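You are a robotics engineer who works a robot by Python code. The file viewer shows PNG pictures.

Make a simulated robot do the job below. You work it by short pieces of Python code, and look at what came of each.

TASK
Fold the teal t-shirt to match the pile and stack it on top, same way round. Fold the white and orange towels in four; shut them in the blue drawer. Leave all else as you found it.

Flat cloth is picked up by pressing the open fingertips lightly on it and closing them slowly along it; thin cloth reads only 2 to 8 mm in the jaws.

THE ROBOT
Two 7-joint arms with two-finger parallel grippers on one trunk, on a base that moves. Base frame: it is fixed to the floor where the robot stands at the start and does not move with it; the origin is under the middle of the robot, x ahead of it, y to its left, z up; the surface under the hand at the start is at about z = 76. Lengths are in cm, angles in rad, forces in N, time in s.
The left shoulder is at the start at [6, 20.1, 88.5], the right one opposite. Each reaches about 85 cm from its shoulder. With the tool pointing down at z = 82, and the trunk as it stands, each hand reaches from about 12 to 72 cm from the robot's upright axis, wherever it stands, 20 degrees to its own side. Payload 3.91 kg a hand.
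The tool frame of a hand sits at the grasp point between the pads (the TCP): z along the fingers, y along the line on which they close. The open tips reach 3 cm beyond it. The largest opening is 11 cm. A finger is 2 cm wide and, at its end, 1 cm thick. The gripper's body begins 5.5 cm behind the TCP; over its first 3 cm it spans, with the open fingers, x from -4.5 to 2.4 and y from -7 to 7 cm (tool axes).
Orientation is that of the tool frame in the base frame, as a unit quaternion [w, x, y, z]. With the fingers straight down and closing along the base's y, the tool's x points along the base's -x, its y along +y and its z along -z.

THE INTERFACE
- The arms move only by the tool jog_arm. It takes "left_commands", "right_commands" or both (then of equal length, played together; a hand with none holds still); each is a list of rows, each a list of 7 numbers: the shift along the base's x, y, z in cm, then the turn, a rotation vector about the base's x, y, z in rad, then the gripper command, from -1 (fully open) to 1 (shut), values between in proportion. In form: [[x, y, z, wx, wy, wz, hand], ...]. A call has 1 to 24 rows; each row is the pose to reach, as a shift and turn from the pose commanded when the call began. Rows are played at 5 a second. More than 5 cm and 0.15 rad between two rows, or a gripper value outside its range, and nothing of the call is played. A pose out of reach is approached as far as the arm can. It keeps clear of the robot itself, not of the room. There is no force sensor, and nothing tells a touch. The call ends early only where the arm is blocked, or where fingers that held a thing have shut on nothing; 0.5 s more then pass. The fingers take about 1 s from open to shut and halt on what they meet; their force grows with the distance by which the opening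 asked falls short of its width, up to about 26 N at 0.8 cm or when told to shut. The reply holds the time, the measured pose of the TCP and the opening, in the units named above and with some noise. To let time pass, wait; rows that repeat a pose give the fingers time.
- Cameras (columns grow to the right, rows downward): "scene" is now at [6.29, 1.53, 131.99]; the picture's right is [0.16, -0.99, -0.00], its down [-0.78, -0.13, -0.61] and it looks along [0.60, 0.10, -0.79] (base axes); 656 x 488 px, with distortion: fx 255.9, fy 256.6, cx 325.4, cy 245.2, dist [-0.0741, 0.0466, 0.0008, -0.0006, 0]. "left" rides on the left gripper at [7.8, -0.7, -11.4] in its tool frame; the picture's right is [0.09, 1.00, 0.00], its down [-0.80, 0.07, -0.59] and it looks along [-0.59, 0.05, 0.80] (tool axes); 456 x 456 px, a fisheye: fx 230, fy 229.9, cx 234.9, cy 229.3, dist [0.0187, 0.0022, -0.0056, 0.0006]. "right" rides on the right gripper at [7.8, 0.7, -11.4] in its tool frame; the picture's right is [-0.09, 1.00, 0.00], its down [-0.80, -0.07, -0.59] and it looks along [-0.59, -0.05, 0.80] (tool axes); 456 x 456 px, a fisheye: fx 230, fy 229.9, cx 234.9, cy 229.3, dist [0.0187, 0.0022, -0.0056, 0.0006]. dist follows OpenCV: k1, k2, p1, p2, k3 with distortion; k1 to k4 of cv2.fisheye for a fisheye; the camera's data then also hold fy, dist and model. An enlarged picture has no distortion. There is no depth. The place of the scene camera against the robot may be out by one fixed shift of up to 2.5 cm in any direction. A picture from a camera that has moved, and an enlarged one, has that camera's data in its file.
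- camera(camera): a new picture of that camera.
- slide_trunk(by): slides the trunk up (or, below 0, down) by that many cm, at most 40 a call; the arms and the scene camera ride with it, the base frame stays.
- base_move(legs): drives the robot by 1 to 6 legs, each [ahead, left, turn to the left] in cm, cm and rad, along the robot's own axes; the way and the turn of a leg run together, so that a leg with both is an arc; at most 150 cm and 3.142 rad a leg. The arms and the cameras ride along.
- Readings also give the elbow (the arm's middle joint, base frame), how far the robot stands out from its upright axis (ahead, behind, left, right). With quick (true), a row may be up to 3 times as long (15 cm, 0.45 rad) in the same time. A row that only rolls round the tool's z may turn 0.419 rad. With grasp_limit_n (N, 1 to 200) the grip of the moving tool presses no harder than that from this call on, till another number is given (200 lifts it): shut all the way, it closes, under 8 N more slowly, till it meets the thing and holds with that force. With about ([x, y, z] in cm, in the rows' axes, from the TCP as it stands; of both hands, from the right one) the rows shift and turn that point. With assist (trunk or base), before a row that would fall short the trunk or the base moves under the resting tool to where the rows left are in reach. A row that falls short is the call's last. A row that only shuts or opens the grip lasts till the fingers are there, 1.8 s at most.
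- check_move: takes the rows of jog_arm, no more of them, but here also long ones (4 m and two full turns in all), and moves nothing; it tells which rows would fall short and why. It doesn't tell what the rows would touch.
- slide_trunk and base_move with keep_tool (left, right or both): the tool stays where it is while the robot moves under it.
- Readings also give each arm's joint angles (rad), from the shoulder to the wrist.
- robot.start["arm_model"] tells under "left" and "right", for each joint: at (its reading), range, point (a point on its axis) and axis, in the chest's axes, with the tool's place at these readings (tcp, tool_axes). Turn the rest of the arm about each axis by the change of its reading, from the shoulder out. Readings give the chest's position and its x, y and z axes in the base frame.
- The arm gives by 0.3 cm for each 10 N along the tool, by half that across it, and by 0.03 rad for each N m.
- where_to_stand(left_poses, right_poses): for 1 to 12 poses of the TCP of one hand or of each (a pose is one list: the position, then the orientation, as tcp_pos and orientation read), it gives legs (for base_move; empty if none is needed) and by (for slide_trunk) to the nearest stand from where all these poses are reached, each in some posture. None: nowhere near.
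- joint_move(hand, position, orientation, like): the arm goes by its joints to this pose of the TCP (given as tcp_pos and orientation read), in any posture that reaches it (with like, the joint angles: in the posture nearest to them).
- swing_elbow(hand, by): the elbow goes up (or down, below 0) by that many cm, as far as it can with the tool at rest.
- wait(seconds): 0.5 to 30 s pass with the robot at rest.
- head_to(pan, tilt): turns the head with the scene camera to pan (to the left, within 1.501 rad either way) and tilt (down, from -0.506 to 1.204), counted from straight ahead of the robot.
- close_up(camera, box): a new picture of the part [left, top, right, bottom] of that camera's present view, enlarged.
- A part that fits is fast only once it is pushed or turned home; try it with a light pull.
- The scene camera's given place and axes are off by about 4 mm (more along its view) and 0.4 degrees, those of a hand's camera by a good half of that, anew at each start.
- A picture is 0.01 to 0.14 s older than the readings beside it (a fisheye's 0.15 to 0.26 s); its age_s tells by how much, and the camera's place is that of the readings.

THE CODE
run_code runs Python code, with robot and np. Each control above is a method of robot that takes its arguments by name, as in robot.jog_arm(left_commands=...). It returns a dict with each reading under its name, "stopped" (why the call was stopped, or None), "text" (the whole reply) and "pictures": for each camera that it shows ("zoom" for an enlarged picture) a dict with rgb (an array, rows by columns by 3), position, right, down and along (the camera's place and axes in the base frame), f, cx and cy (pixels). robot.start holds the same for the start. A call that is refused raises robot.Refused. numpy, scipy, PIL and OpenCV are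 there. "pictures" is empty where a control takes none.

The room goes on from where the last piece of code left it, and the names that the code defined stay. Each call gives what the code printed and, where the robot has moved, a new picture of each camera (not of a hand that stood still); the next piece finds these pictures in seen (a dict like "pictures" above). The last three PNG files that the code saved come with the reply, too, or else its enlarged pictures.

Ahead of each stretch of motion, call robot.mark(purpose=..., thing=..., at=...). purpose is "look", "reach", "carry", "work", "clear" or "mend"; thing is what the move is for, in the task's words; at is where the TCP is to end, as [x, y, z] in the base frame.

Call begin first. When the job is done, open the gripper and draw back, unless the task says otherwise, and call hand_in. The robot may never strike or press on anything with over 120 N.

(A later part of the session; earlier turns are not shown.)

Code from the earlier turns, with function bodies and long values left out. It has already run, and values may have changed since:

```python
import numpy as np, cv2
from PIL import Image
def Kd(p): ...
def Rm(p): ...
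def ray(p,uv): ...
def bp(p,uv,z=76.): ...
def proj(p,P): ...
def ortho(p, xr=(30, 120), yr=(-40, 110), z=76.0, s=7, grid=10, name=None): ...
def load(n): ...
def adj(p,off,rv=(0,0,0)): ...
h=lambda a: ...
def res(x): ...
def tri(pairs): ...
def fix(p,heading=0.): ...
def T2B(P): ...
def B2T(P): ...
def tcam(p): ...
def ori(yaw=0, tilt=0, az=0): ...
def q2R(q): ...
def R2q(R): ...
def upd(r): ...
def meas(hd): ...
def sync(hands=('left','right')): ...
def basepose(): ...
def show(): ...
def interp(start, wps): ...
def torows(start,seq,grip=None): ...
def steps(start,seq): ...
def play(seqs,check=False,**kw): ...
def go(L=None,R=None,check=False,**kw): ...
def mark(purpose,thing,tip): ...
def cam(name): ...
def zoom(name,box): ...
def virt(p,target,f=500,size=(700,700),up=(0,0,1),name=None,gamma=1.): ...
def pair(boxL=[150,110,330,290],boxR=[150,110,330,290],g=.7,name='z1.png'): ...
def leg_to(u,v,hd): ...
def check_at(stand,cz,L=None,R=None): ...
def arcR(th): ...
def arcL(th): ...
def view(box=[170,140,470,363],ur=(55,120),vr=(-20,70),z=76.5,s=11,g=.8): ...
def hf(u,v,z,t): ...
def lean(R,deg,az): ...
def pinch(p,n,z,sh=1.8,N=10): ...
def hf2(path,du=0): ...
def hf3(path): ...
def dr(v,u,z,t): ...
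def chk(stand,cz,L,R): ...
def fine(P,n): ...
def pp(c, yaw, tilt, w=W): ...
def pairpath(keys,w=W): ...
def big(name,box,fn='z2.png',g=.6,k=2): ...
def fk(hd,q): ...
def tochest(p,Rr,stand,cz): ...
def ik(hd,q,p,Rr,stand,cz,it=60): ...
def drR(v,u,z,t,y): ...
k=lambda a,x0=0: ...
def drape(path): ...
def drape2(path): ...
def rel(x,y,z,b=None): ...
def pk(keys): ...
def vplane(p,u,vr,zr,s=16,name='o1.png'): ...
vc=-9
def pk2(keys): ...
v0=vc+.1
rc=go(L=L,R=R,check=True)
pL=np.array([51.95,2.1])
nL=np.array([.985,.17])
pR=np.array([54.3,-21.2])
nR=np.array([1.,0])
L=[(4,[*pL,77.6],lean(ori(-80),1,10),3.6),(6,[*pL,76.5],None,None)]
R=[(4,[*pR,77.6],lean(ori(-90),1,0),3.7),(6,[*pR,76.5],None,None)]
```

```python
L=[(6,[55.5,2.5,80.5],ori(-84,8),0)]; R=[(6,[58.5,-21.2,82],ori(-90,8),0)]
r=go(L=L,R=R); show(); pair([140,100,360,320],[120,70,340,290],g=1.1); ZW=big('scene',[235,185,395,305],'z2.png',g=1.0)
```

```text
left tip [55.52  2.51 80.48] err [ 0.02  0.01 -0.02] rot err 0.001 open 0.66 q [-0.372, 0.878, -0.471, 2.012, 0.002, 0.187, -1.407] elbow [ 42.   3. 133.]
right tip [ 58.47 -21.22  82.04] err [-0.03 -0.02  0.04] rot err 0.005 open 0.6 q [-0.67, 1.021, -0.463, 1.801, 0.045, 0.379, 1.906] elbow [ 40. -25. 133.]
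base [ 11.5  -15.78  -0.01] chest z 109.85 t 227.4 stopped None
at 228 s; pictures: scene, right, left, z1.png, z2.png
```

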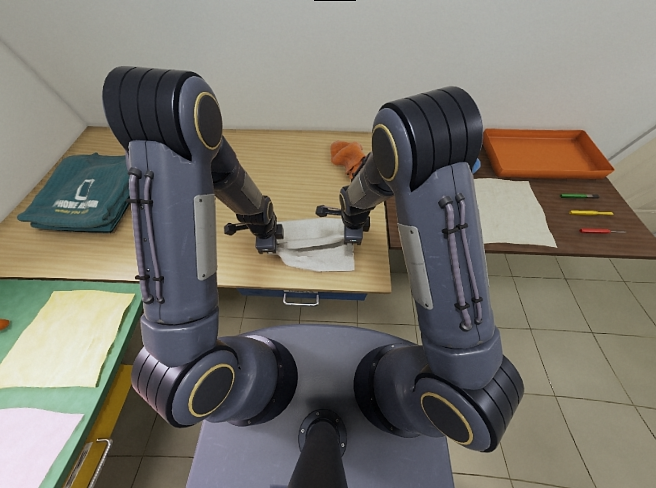

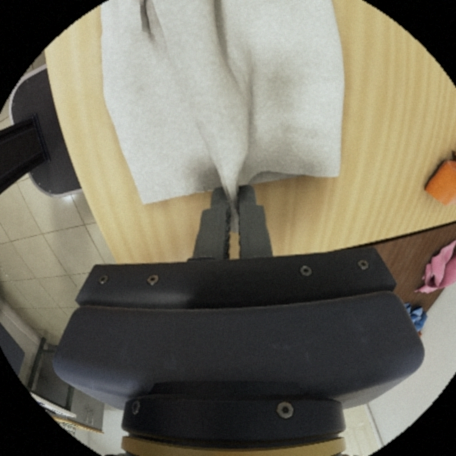

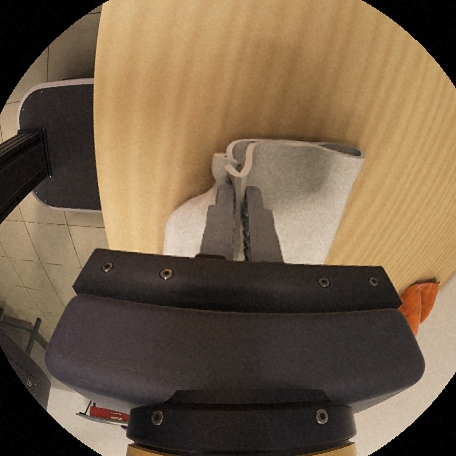

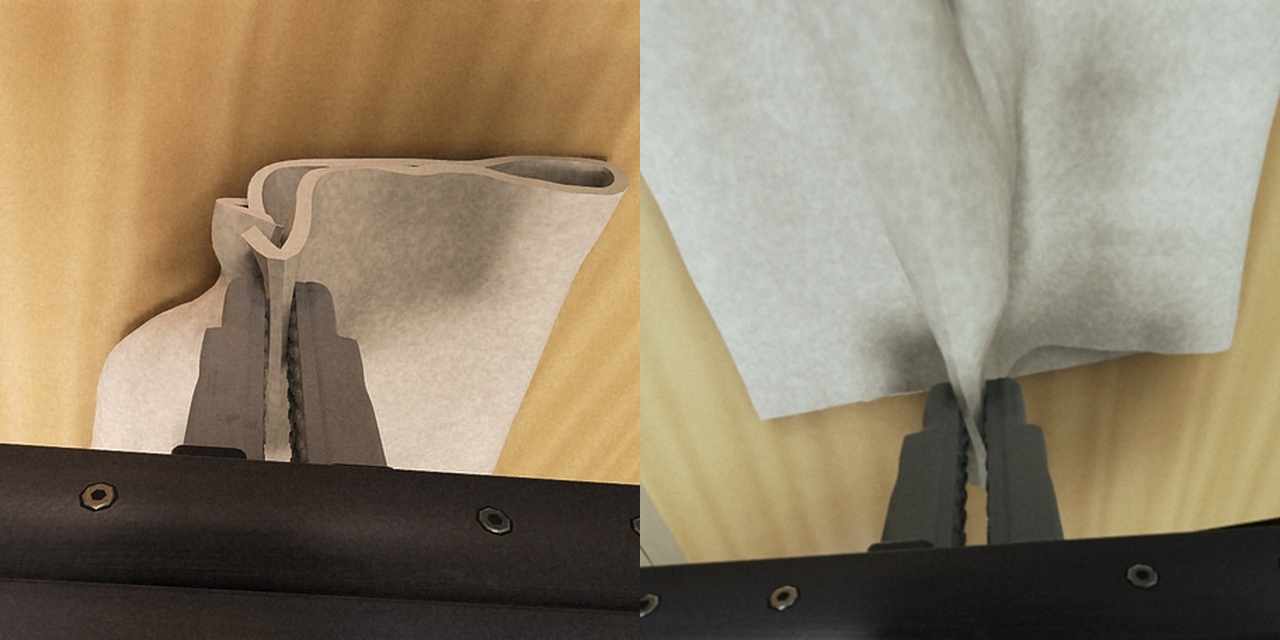

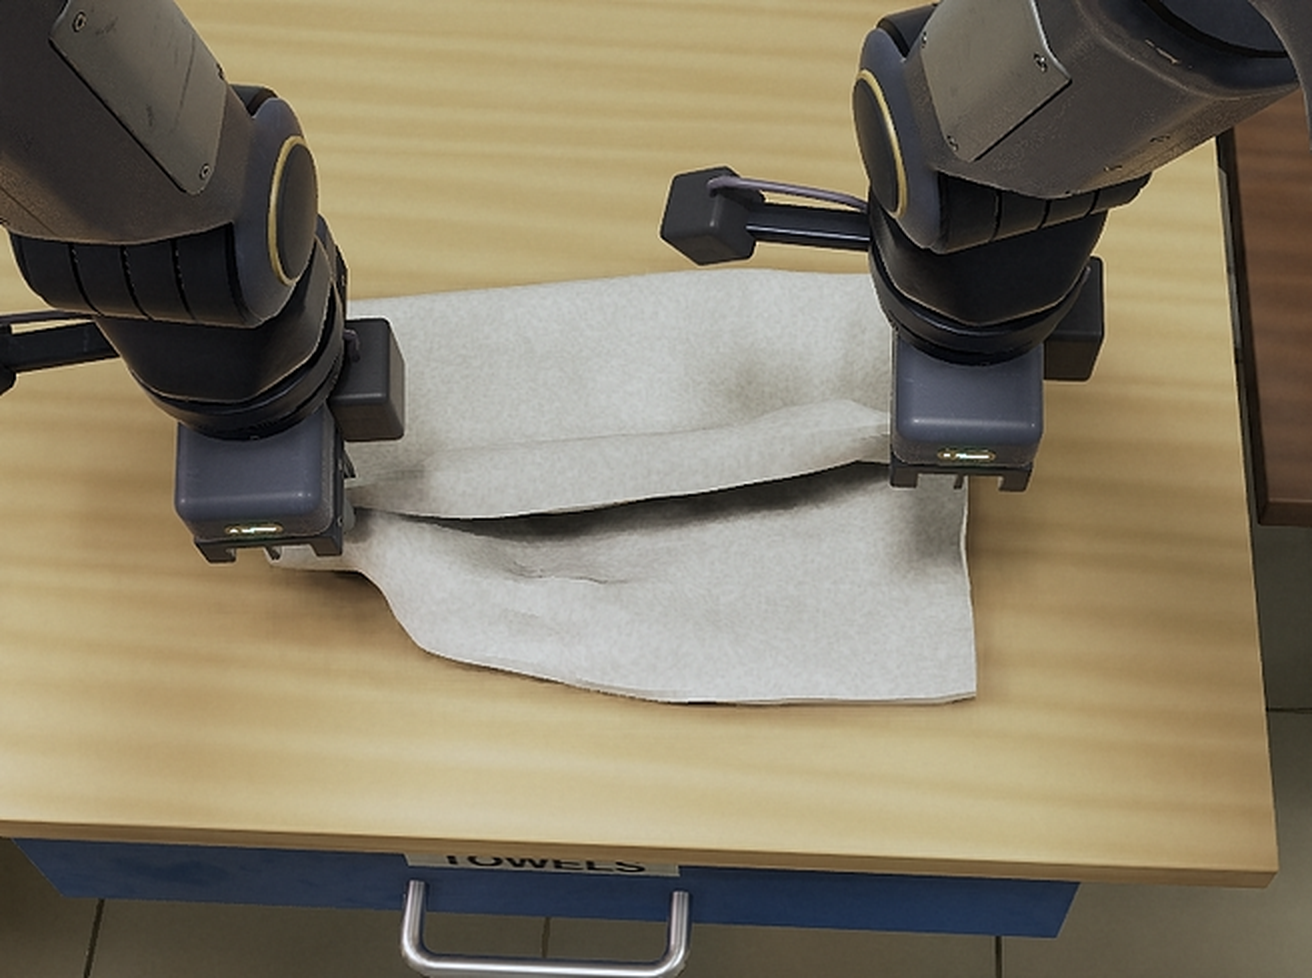

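```python
L=[(8,[57.5,2.2,83],ori(-86,12),0),(14,[55,2.3,80.3],ori(-86,22),0),(20,[52.8,2.3,77.6],ori(-84,28),0)]
R=[(8,[63,-19.3,89.6],ori(-90,15),0),(14,[57.6,-20.6,84.3],ori(-90,28),0),(20,[52.3,-21.2,78.8],ori(-90,36),0)]
rc=go(L=L,R=R,check=True)
if 'every row' in rc['text']:
    r=go(L=L,R=R); show(); pair([140,100,360,320],[120,70,340,290],g=1.1); CL=cam('left'); CR=cam('right'); ortho(CR,(42,76),(-30,0),s=22,z=76.8,grid=2,name='o1.png')
```

```text
left rows 20 max step 0.88 0.029
right rows 20 max step 2.26 0.038
every row is in reach
left tip [52.84  2.36 77.6 ] err [ 0.04  0.06 -0.  ] rot err 0.005 open 0.63 q [-0.333, 1.03, -0.435, 2.302, 0.047, -0.597, -1.407] elbow [ 45.   1. 130.]
right tip [ 52.33 -21.24  78.78] err [ 0.03 -0.04 -0.02] rot err 0.005 open 0.48 q [-1.077, 1.34, -0.6, 2.25, 0.211, -0.55, 2.222] elbow [ 33. -11. 127.]
base [ 11.5  -15.78  -0.01] chest z 109.85 t 232.1 stopped None
at 232 s; pictures: scene, right, left, z1.png, o1.png
```

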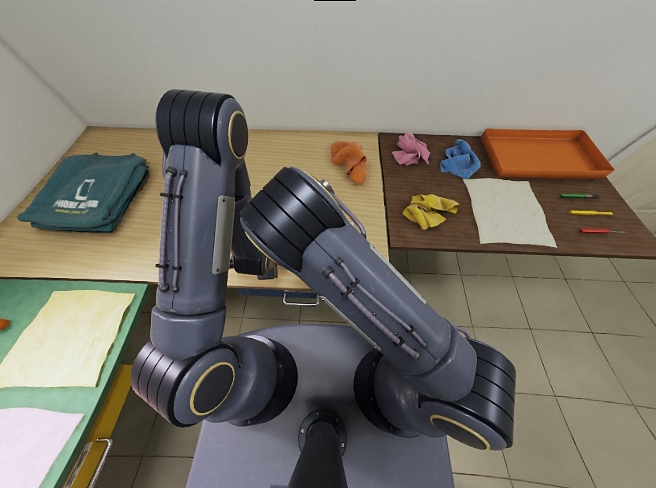

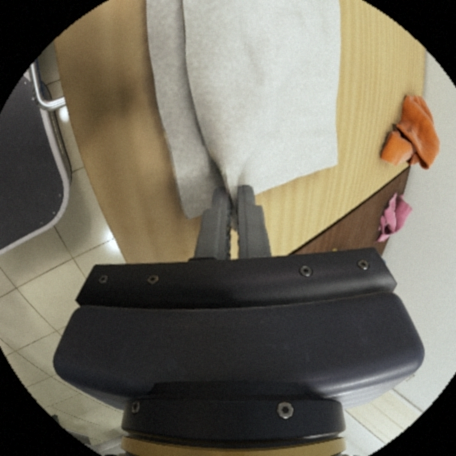

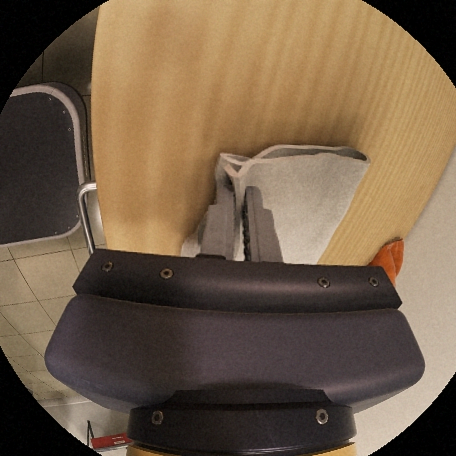

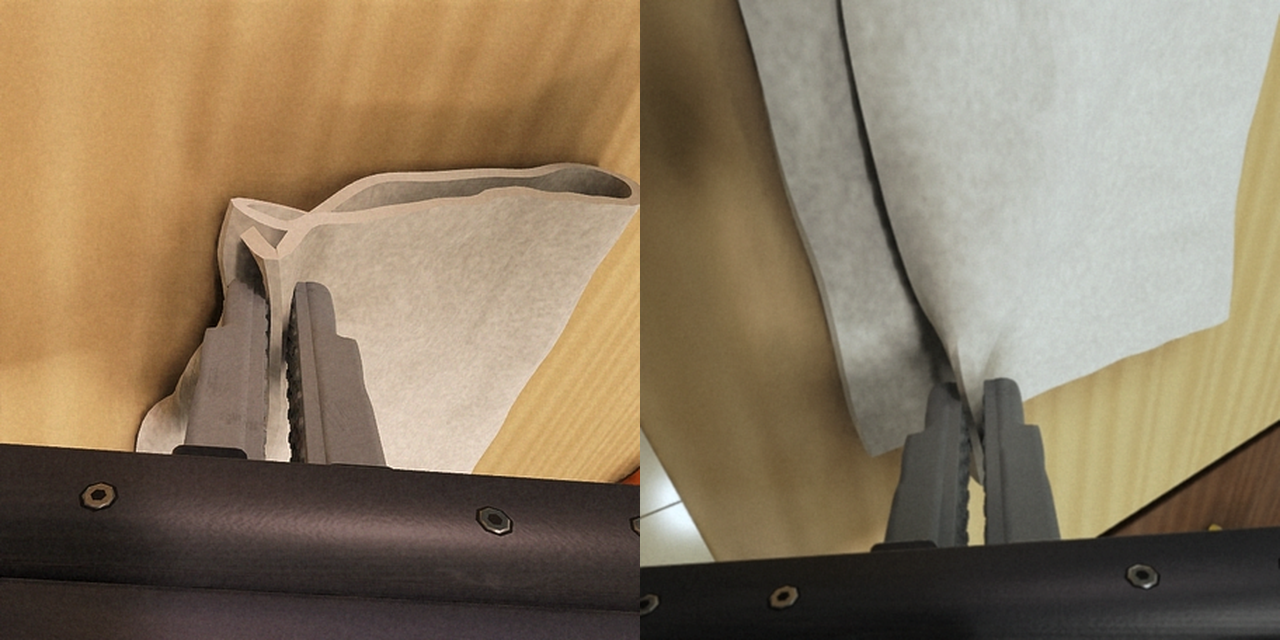

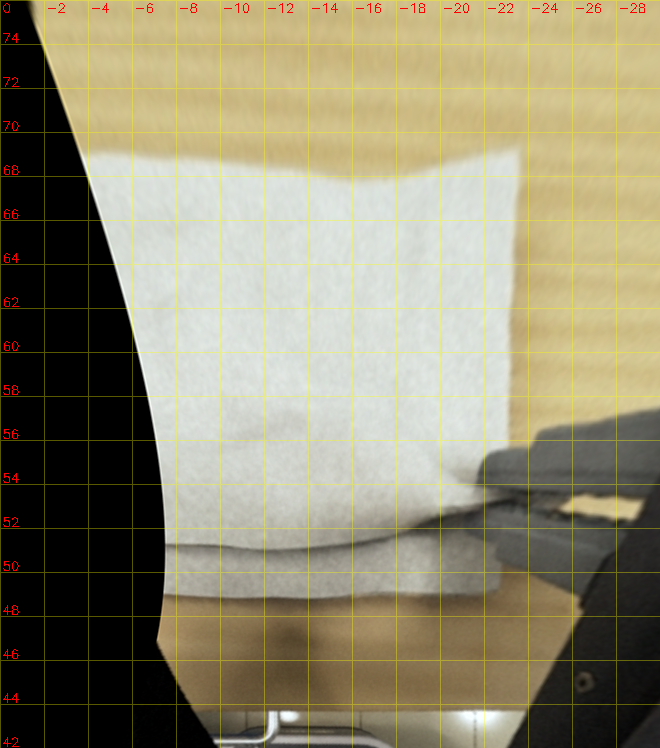

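```python
L=[(2,[52.4,2.3,77.7],None,0),(3,[52.3,2.3,77.9],None,1.6),(4,[52.2,2.3,78.2],None,3.2),(5,[52.1,2.3,78.4],None,3.2),(9,[50.3,2.5,80.5],ori(-84,24),3.4),(14,[51,5,87],ori(-70,8),4),(21,[56,10,91],ori(-25,0),4.6)]
R=[(2,[51.7,-21.2,78.3],None,0),(3,[51.6,-21.2,78.4],None,1.6),(4,[51.5,-21.2,78.6],None,3.2),(5,[51.4,-21.2,78.7],None,3.2),(9,[49.3,-21.2,80.5],ori(-90,28),3.4),(14,[50.5,-23,87],ori(-75,8),4),(21,[56,-27,91],ori(-25,0),4.6)]
rc=go(L=L,R=R,check=True)
if 'every row' in rc['text']:
    mark('clear','white towel',[56,10,91])
    r=go(L=L,R=R); show(); ZW=big('scene',[235,185,395,305],'z2.png',g=1.0); ortho(ZW,(42,80),(-30,12),s=18,z=77,grid=5,name='o1.png')
```

```text
left rows 21 max step 1.73 0.114
right rows 21 max step 1.76 0.126
every row is in reach
left tip [56.06 10.06 90.98] err [ 0.06  0.06 -0.02] rot err 0.000 open 4.62 q [-0.581, 0.738, -0.937, 1.868, 0.344, 0.737, -0.867] elbow [ 37.   1. 138.]
right tip [ 56.03 -27.09  91.05] err [ 0.03 -0.09  0.05] rot err 0.003 open 4.68 q [-0.354, 0.674, -0.131, 1.834, -0.377, 0.761, 0.967] elbow [ 37. -38. 137.]
base [ 11.5  -15.78  -0.01] chest z 109.89 t 237.1 stopped None
at 237 s; pictures: scene, right, left, z2.png, o1.png
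```

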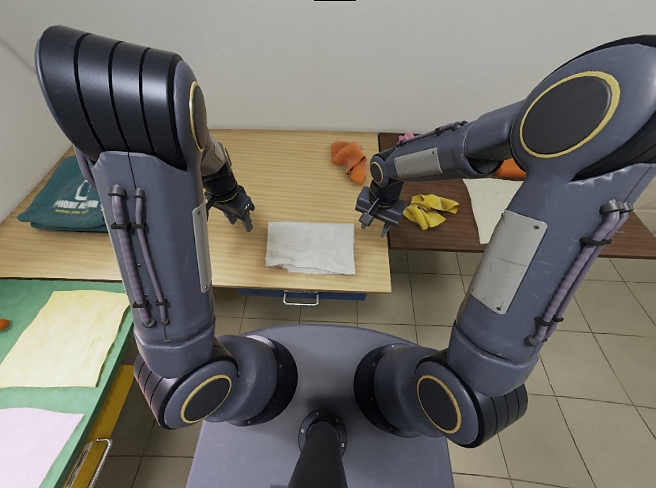

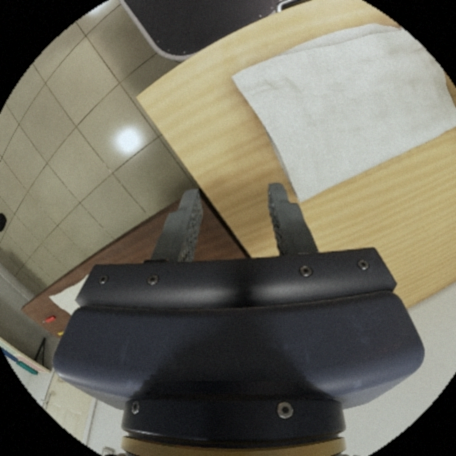

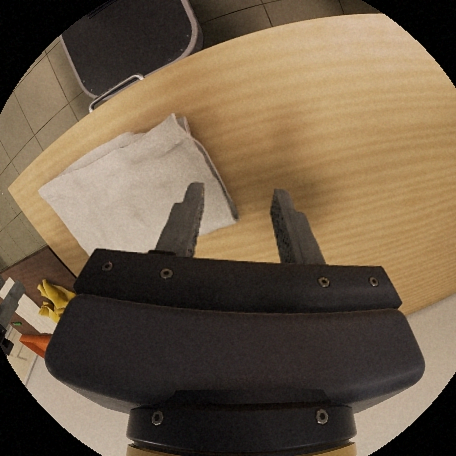

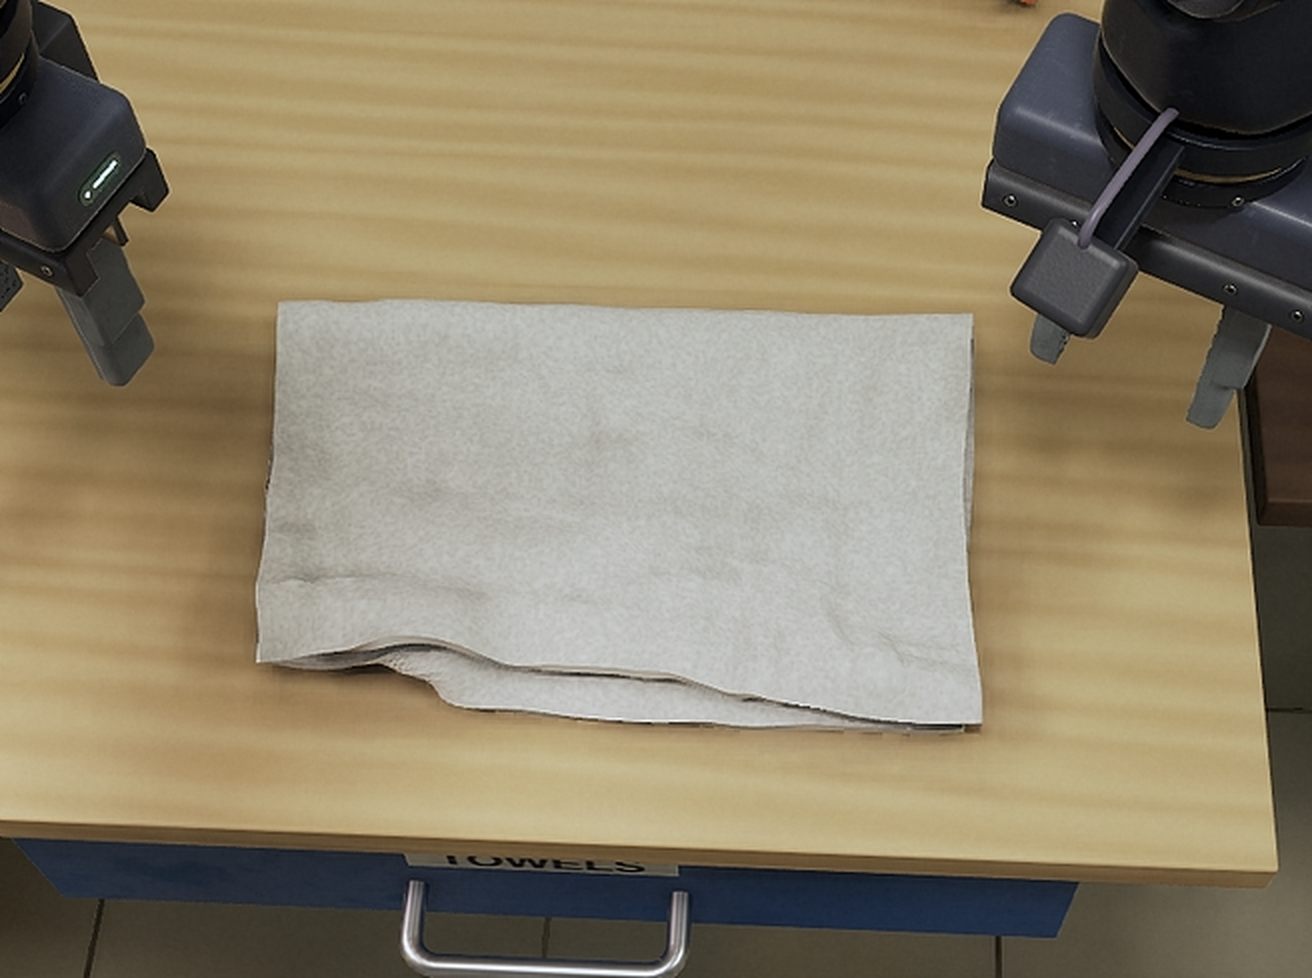

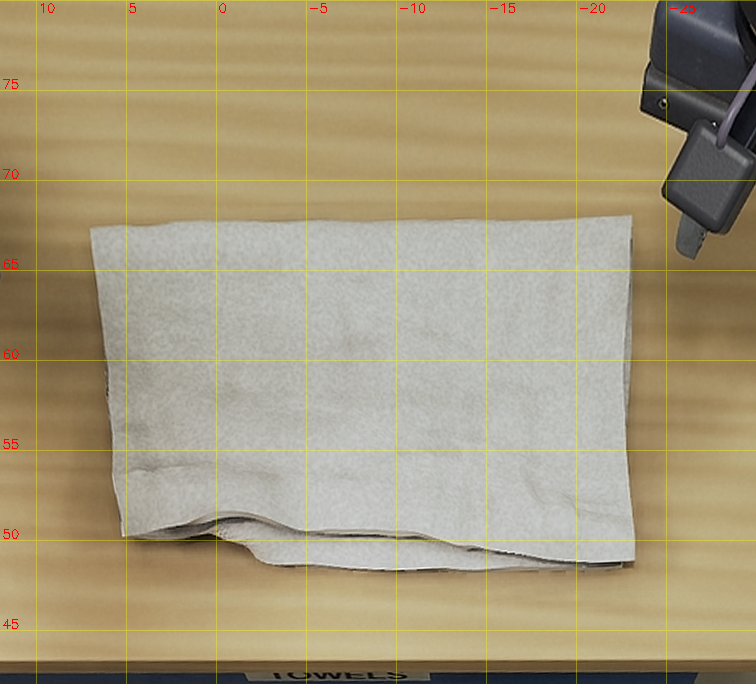

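```python
big('left',[130,95,250,225],'z1.png',g=1.0); big('scene',[258,250,308,285],'z2.png',g=1.0);
```

```text
at 237 s; pictures: z1.png, z2.png
```

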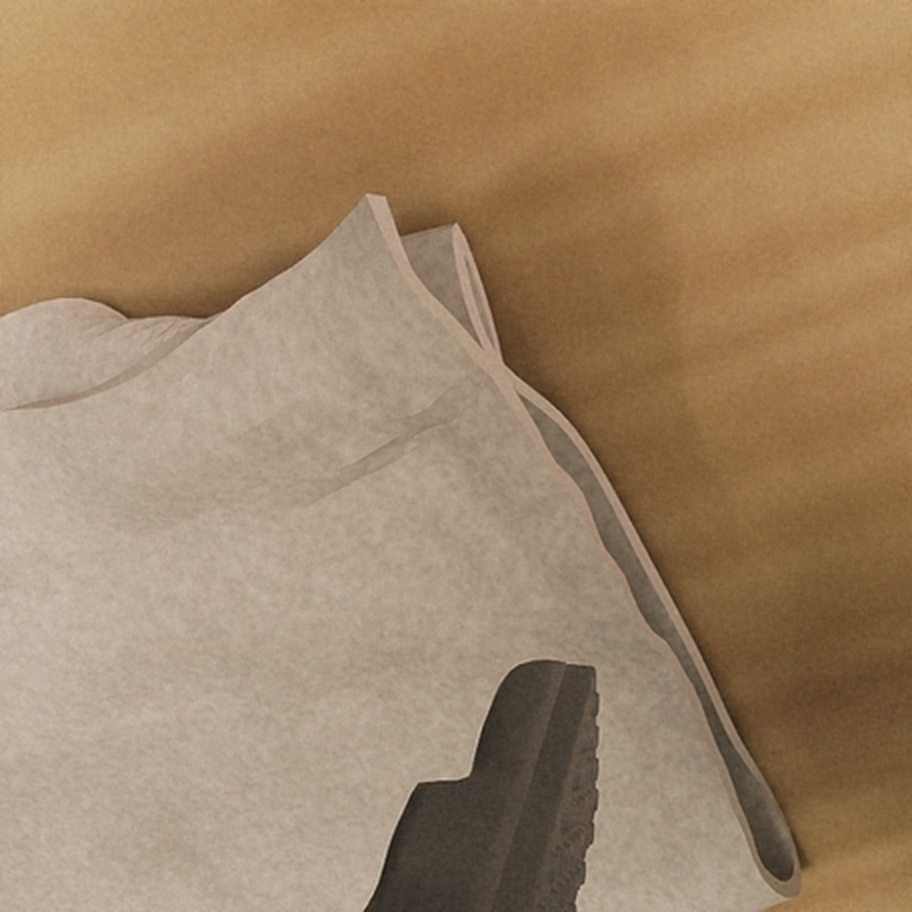

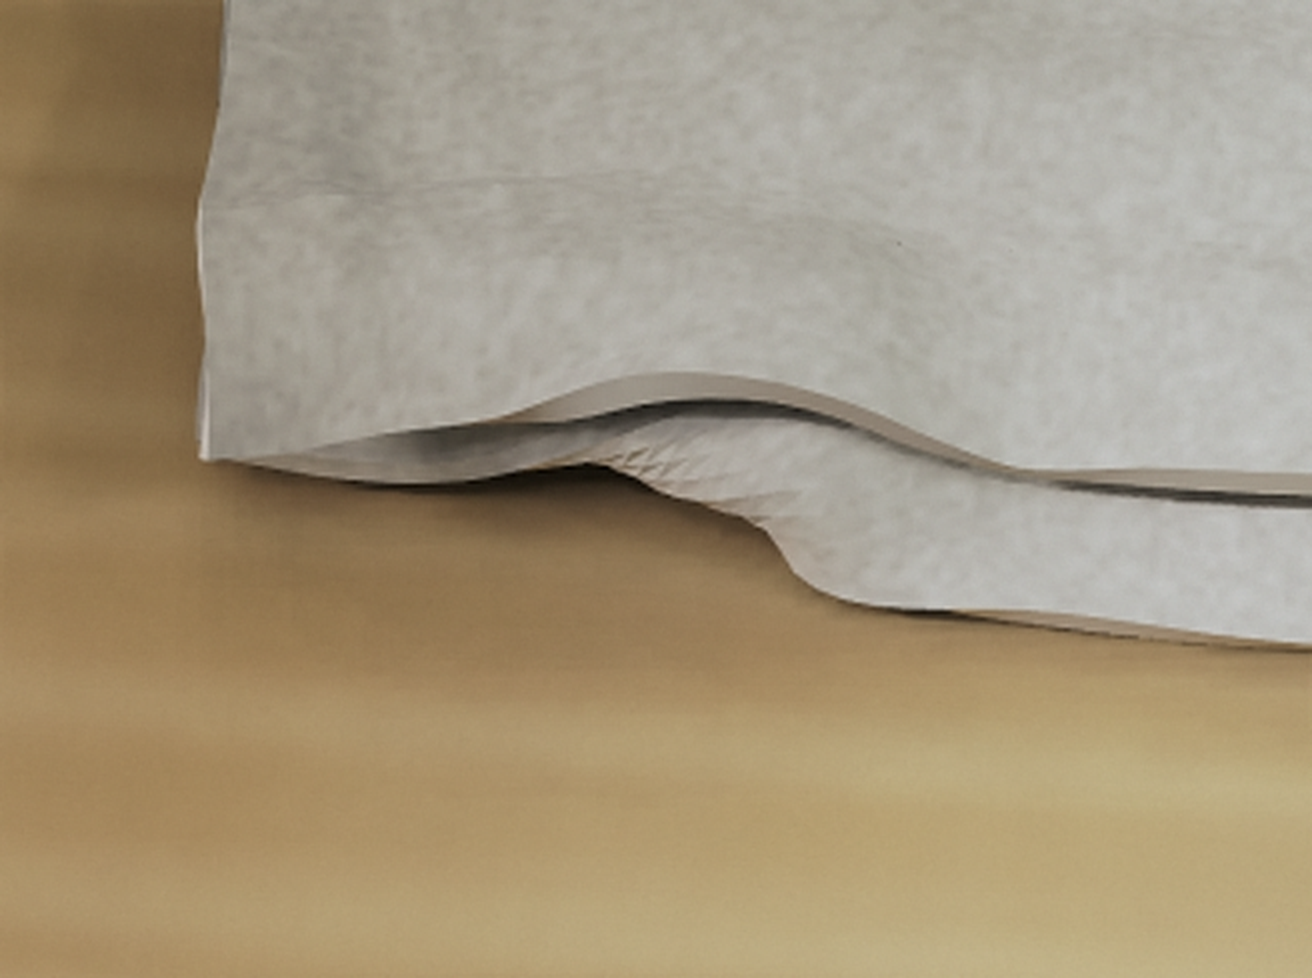

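```python
mark('reach','white towel',[57.3,4.4,76.3])
L=[(10,[54,27,93],ori(-20,0),4.6)]; R=[(10,[57.3,0,86],ori(0),4.6),(15,[57.3,4.4,81.5],ori(4),4.6)]
rc=go(L=L,R=R,check=True)
if 'every row' in rc['text']:
    r=go(L=L,R=R); show(); CR=cam('right'); ortho(CR,(45,70),(-8,14),s=32,z=76.7,grid=2,name='o1.png')
```

```text
left rows 15 max step 1.72 0.009
right rows 15 max step 3.83 0.044
every row is in reach
left tip [54.   27.06 92.96] err [ 0.    0.06 -0.04] rot err 0.004 open 4.62 q [-0.194, 0.618, -0.97, 1.703, 0.291, 0.852, -1.133] elbow [ 37.  10. 137.]
right tip [57.31  4.36 81.5 ] err [ 0.01 -0.04  0.  ] rot err 0.006 open 4.68 q [-0.71, 1.408, 0.07, 1.031, -0.4, 0.984, 0.923] elbow [ 43. -17. 122.]
base [ 11.5  -15.78  -0.01] chest z 109.88 t 241.1 stopped None
at 241 s; pictures: scene, right, left, o1.png
```

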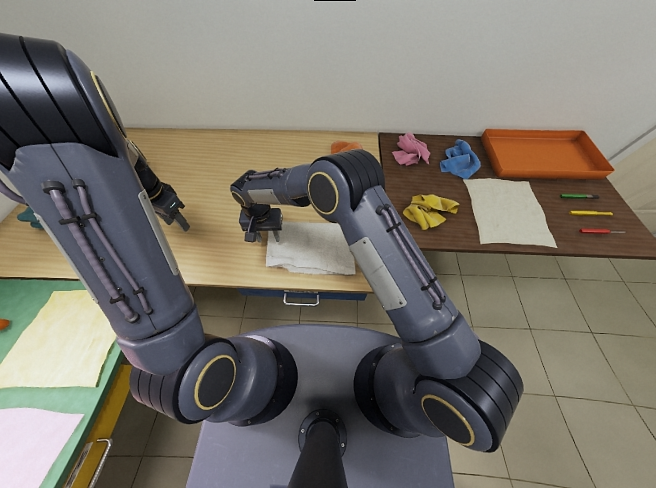

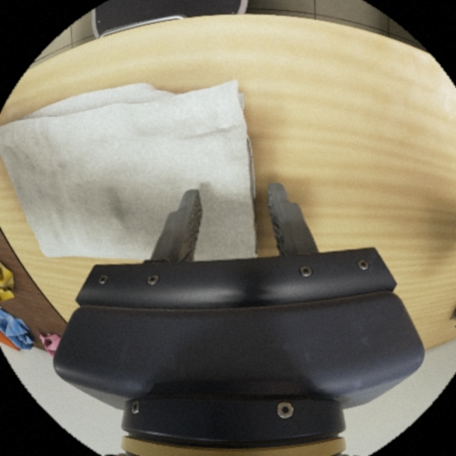

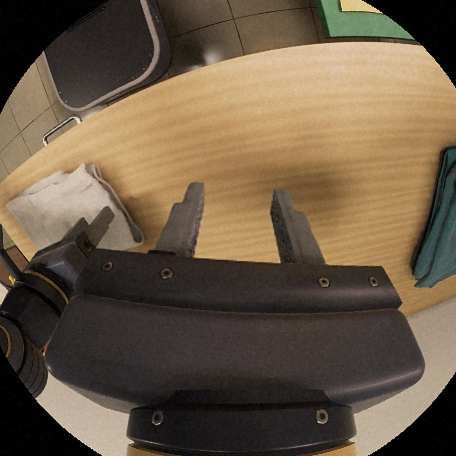

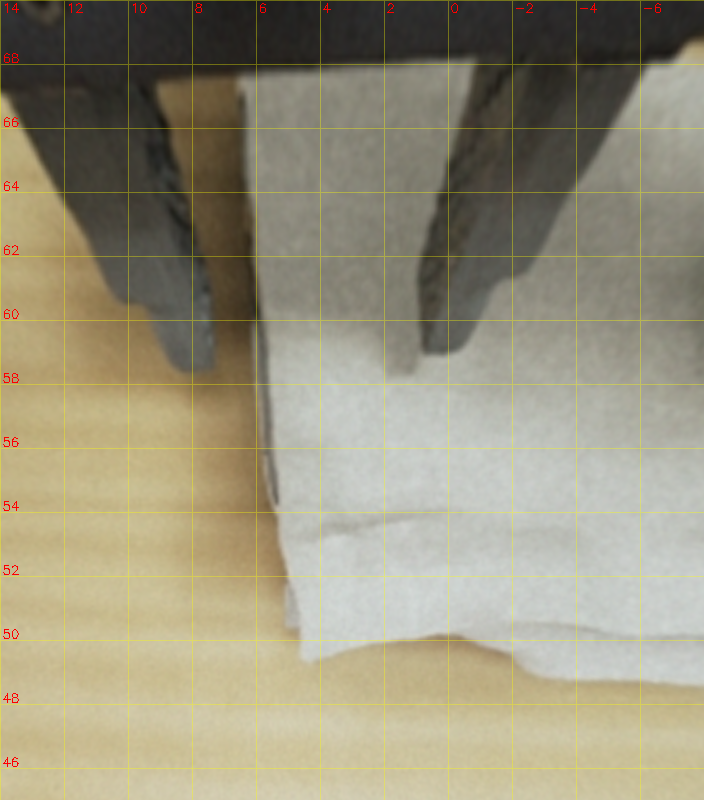

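```python
pR=np.array([57.6,4.15]); nR=np.array([.07,-1.])
r=go(R=[(4,[*pR,77.6],lean(ori(4),4,-86),None),(6,[*pR,76.15],None,None)]); show()
mark('work','white towel',[58,-20,79])
r=go(R=pinch(pR,nR,76.15,1.7,9)); show(); pair(None,[140,80,350,290],g=1.1)
```

```text
left tip [53.97 27.04 92.97] err [-0.03  0.04 -0.03] rot err 0.005 open 4.62 q [-0.194, 0.618, -0.97, 1.703, 0.291, 0.852, -1.133] elbow [ 37.  10. 137.]
right tip [57.63  4.14 76.39] err [ 0.03 -0.01  0.24] rot err 0.007 open 4.71 q [-0.723, 1.555, 0.031, 0.906, -0.414, 1.011, 0.932] elbow [ 43. -15. 118.]
base [ 11.5  -15.78  -0.01] chest z 109.9 t 242.7 stopped None
left tip [53.98 27.07 92.96] err [-0.02  0.07 -0.04] rot err 0.004 open 4.62 q [-0.194, 0.618, -0.97, 1.702, 0.291, 0.853, -1.133] elbow [ 37.  10. 137.]
right tip [57.8   2.71 76.57] err [0.08 0.26 0.42] rot err 0.005 open 0.63 q [-0.703, 1.511, 0.021, 0.986, -0.421, 0.96, 0.93] elbow [ 43. -16. 119.]
base [ 11.5  -15.78  -0.01] chest z 109.88 t 245.4 stopped None
at 245 s; pictures: scene, right, z1.png
```

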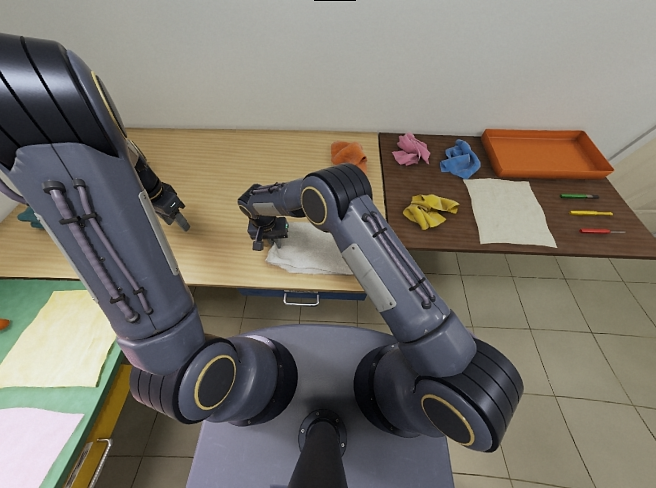

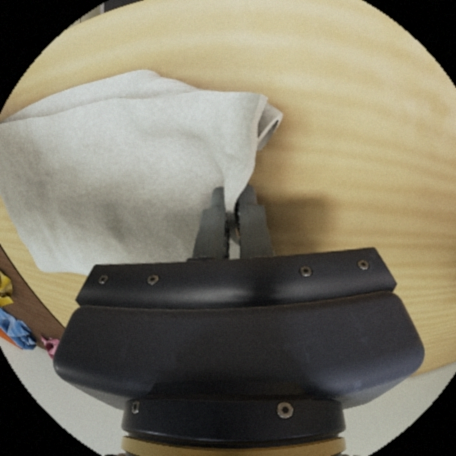

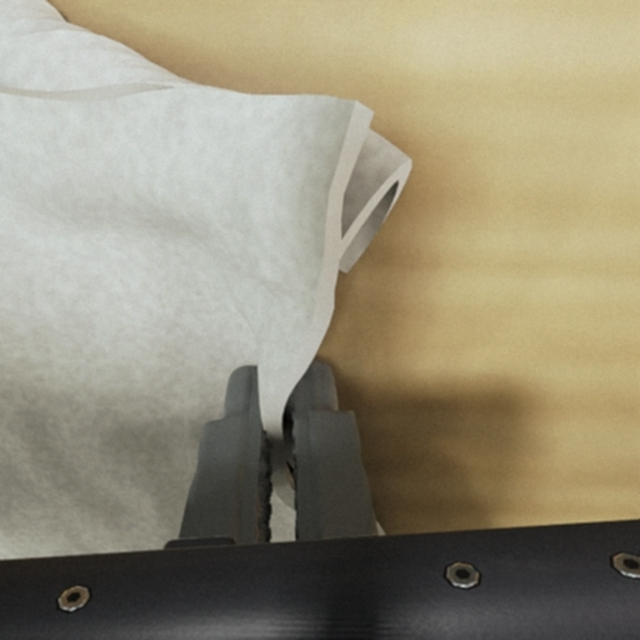

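```python
R=[(3,[57.8,1.5,78.8],ori(4,0),0),(9,[58,-4.5,86],ori(2,10,90),0),(13,[58.2,-9.3,88.7],ori(1,22,90),0)]
rc=go(R=R,check=True)
if 'every row' in rc['text']:
    r=go(R=R); show(); pair(None,[100,40,380,320],g=1.1); big('left',[0,140,150,290],'z2.png',g=1)
```

```text
right rows 13 max step 1.80 0.053
every row is in reach
left tip [54.03 27.02 92.97] err [ 0.03  0.02 -0.03] rot err 0.004 open 4.62 q [-0.192, 0.618, -0.969, 1.702, 0.293, 0.853, -1.133] elbow [ 37.  10. 137.]
right tip [58.23 -9.36 88.73] err [ 0.03 -0.06  0.03] rot err 0.001 open 0.48 q [-0.209, 0.932, 0.265, 1.649, -0.325, 0.59, 0.616] elbow [ 44. -37. 131.]
base [ 11.5  -15.78  -0.01] chest z 109.89 t 248.4 stopped None
at 249 s; pictures: scene, right, z1.png, z2.png
```

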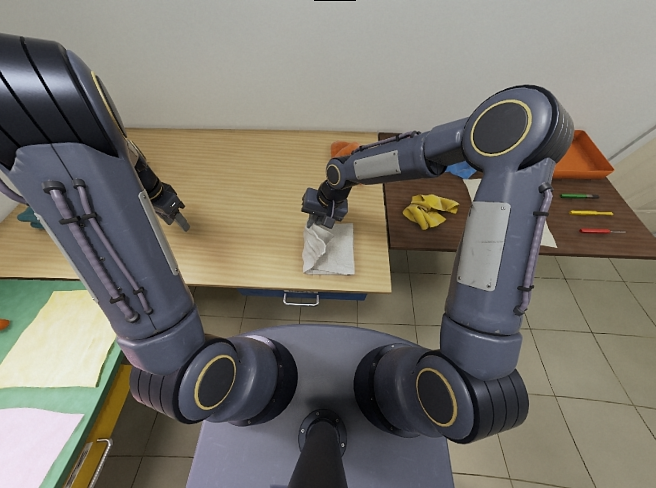

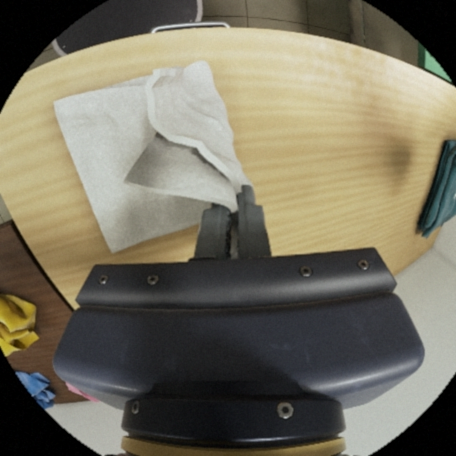

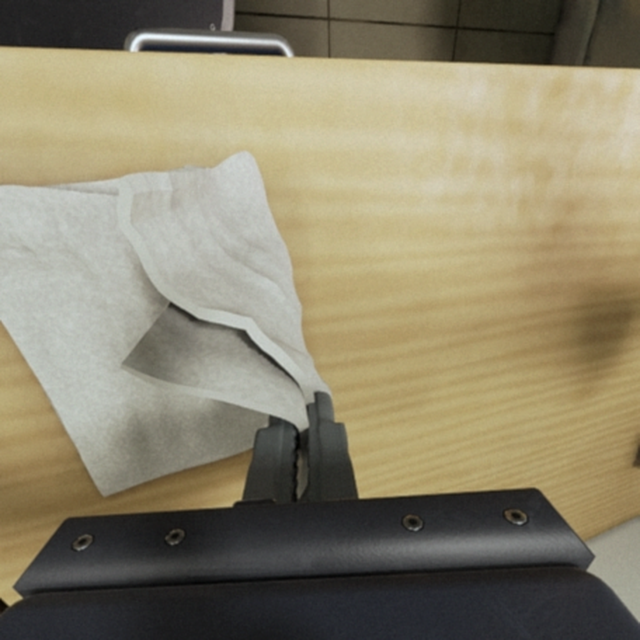

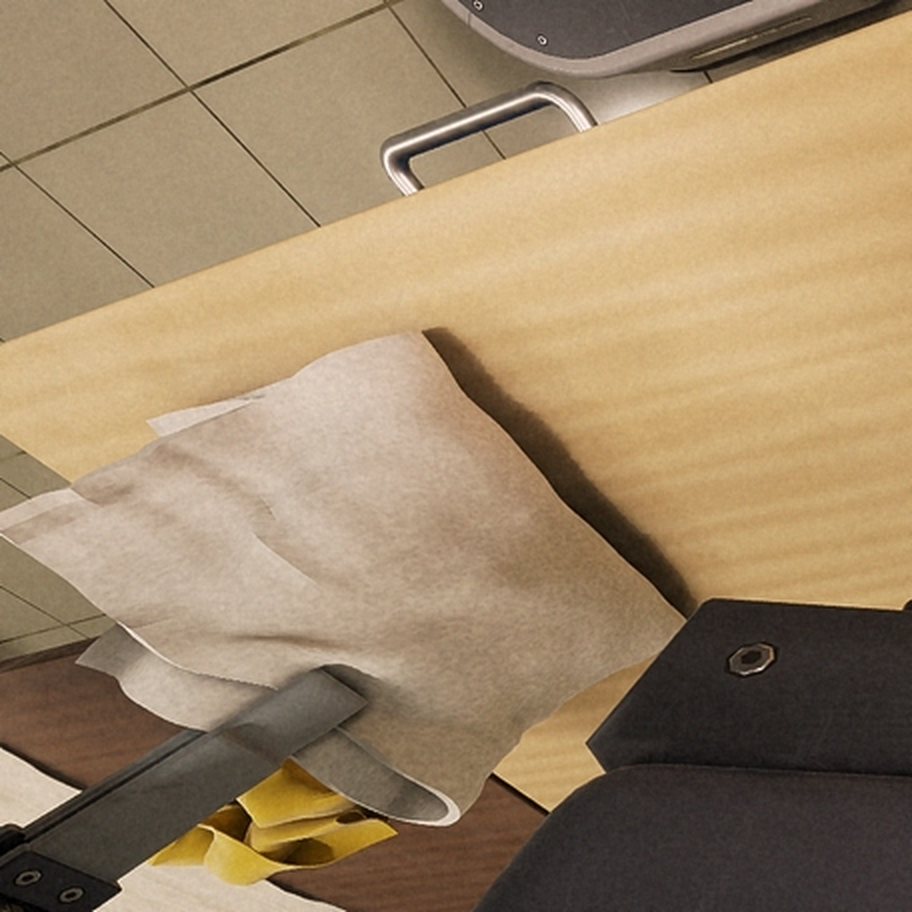

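```python
R=[(5,[58.3,-14,85.3],ori(0,34,90),0),(10,[58.4,-18.3,81.3],ori(0,44,90),0)]
rc=go(R=R,check=True)
if 'every row' in rc['text']:
    r=go(R=R); show(); pair(None,[100,40,380,320],g=1.1); big('left',[0,140,150,290],'z2.png',g=1)
    ZW=zoom('scene',[280,200,400,290]); ortho(ZW,(42,74),(-30,2),s=26,z=77.5,grid=2,name='o1.png')
```

```text
right rows 10 max step 1.29 0.042
every row is in reach
left tip [54.03 26.96 92.97] err [ 0.03 -0.04 -0.03] rot err 0.004 open 4.62 q [-0.192, 0.618, -0.969, 1.702, 0.293, 0.853, -1.133] elbow [ 37.  10. 137.]
right tip [ 58.43 -18.34  81.29] err [ 0.03 -0.04 -0.01] rot err 0.006 open 0.48 q [0.496, 1.143, 0.586, 1.724, -0.283, 0.459, 0.054] elbow [ 44. -54. 118.]
base [ 11.5  -15.78  -0.01] chest z 109.89 t 252.6 stopped None
at 253 s; pictures: scene, right, z1.png, z2.png, o1.png
```

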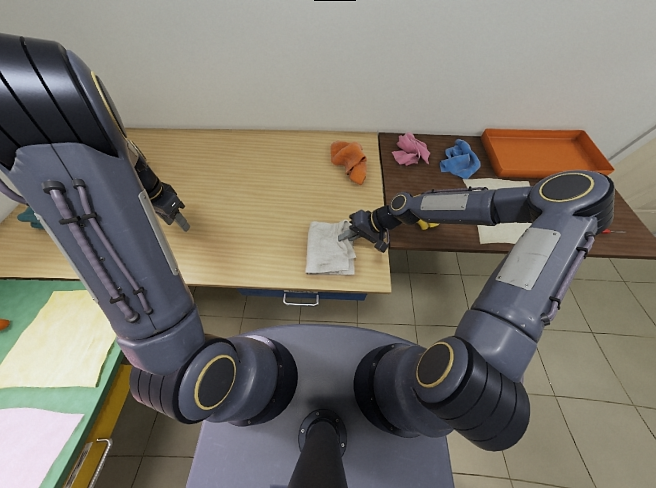

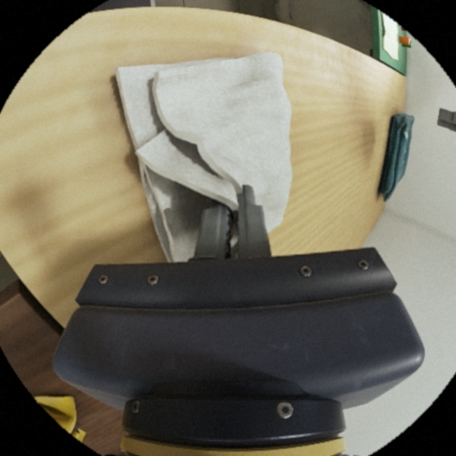

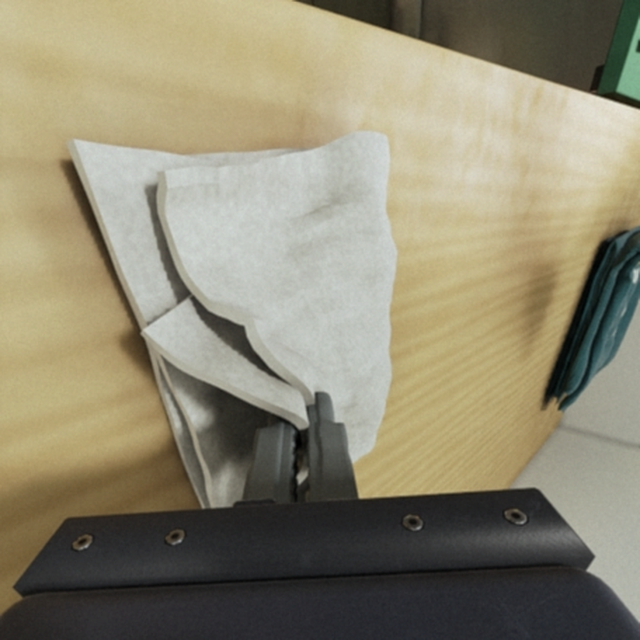

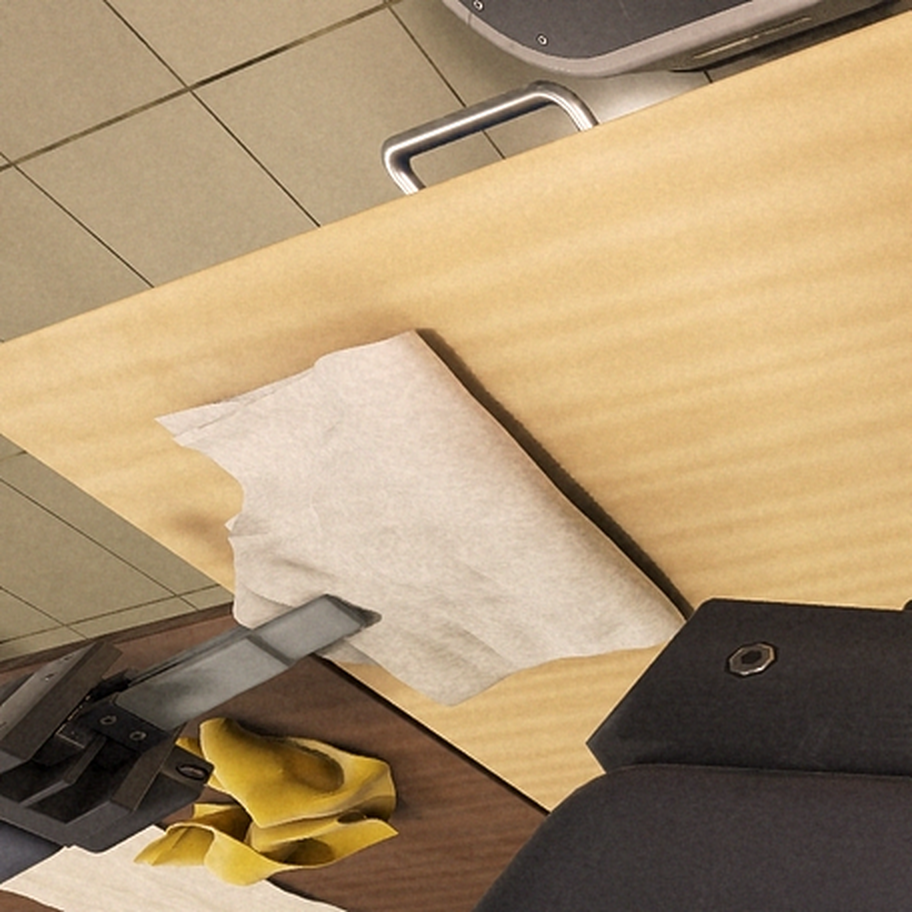

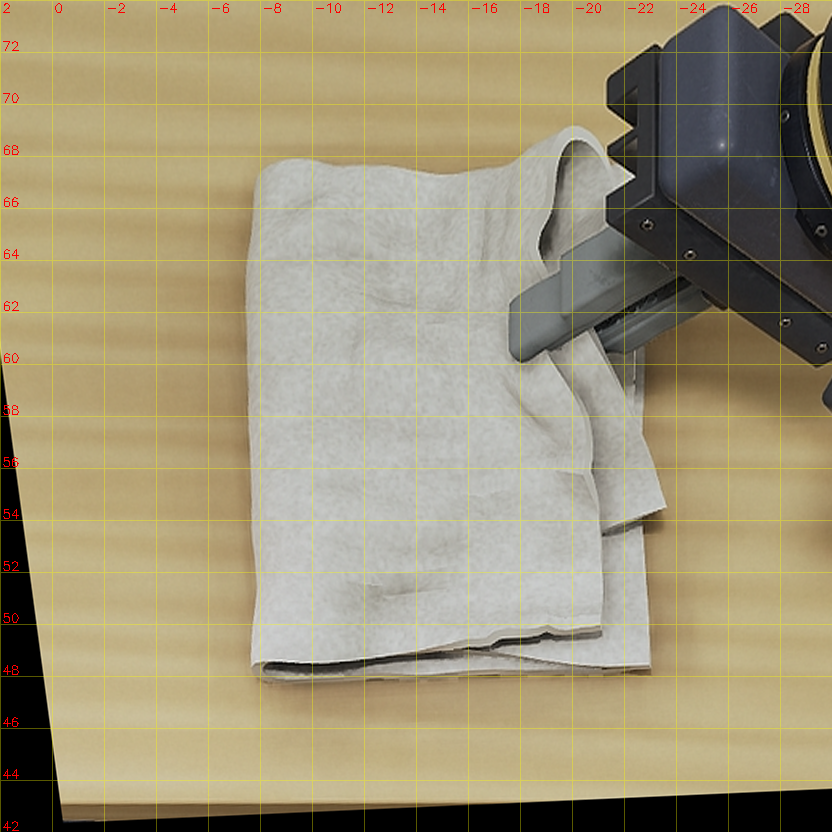

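```python
R=[(4,[58.2,-18.8,83.3],ori(0,44,90),0),(9,[58.0,-20.8,79.8],ori(0,46,90),0)]
r=go(R=R); show(); pair(None,[100,40,380,320],g=1.1)
ZW=zoom('scene',[280,200,400,290]); ortho(ZW,(42,74),(-30,2),s=26,z=77.5,grid=2,name='o1.png');
```

```text
left tip [54.02 26.97 92.97] err [ 0.02 -0.03 -0.03] rot err 0.004 open 4.62 q [-0.192, 0.618, -0.969, 1.702, 0.293, 0.852, -1.133] elbow [ 37.  10. 137.]
right tip [ 58.05 -20.9   79.77] err [ 0.05 -0.1  -0.03] rot err 0.006 open 0.48 q [0.604, 1.18, 0.611, 1.712, -0.284, 0.492, -0.042] elbow [ 43. -57. 116.]
base [ 11.5  -15.78  -0.01] chest z 109.89 t 255.0 stopped None
at 255 s; pictures: scene, right, z1.png, o1.png
```

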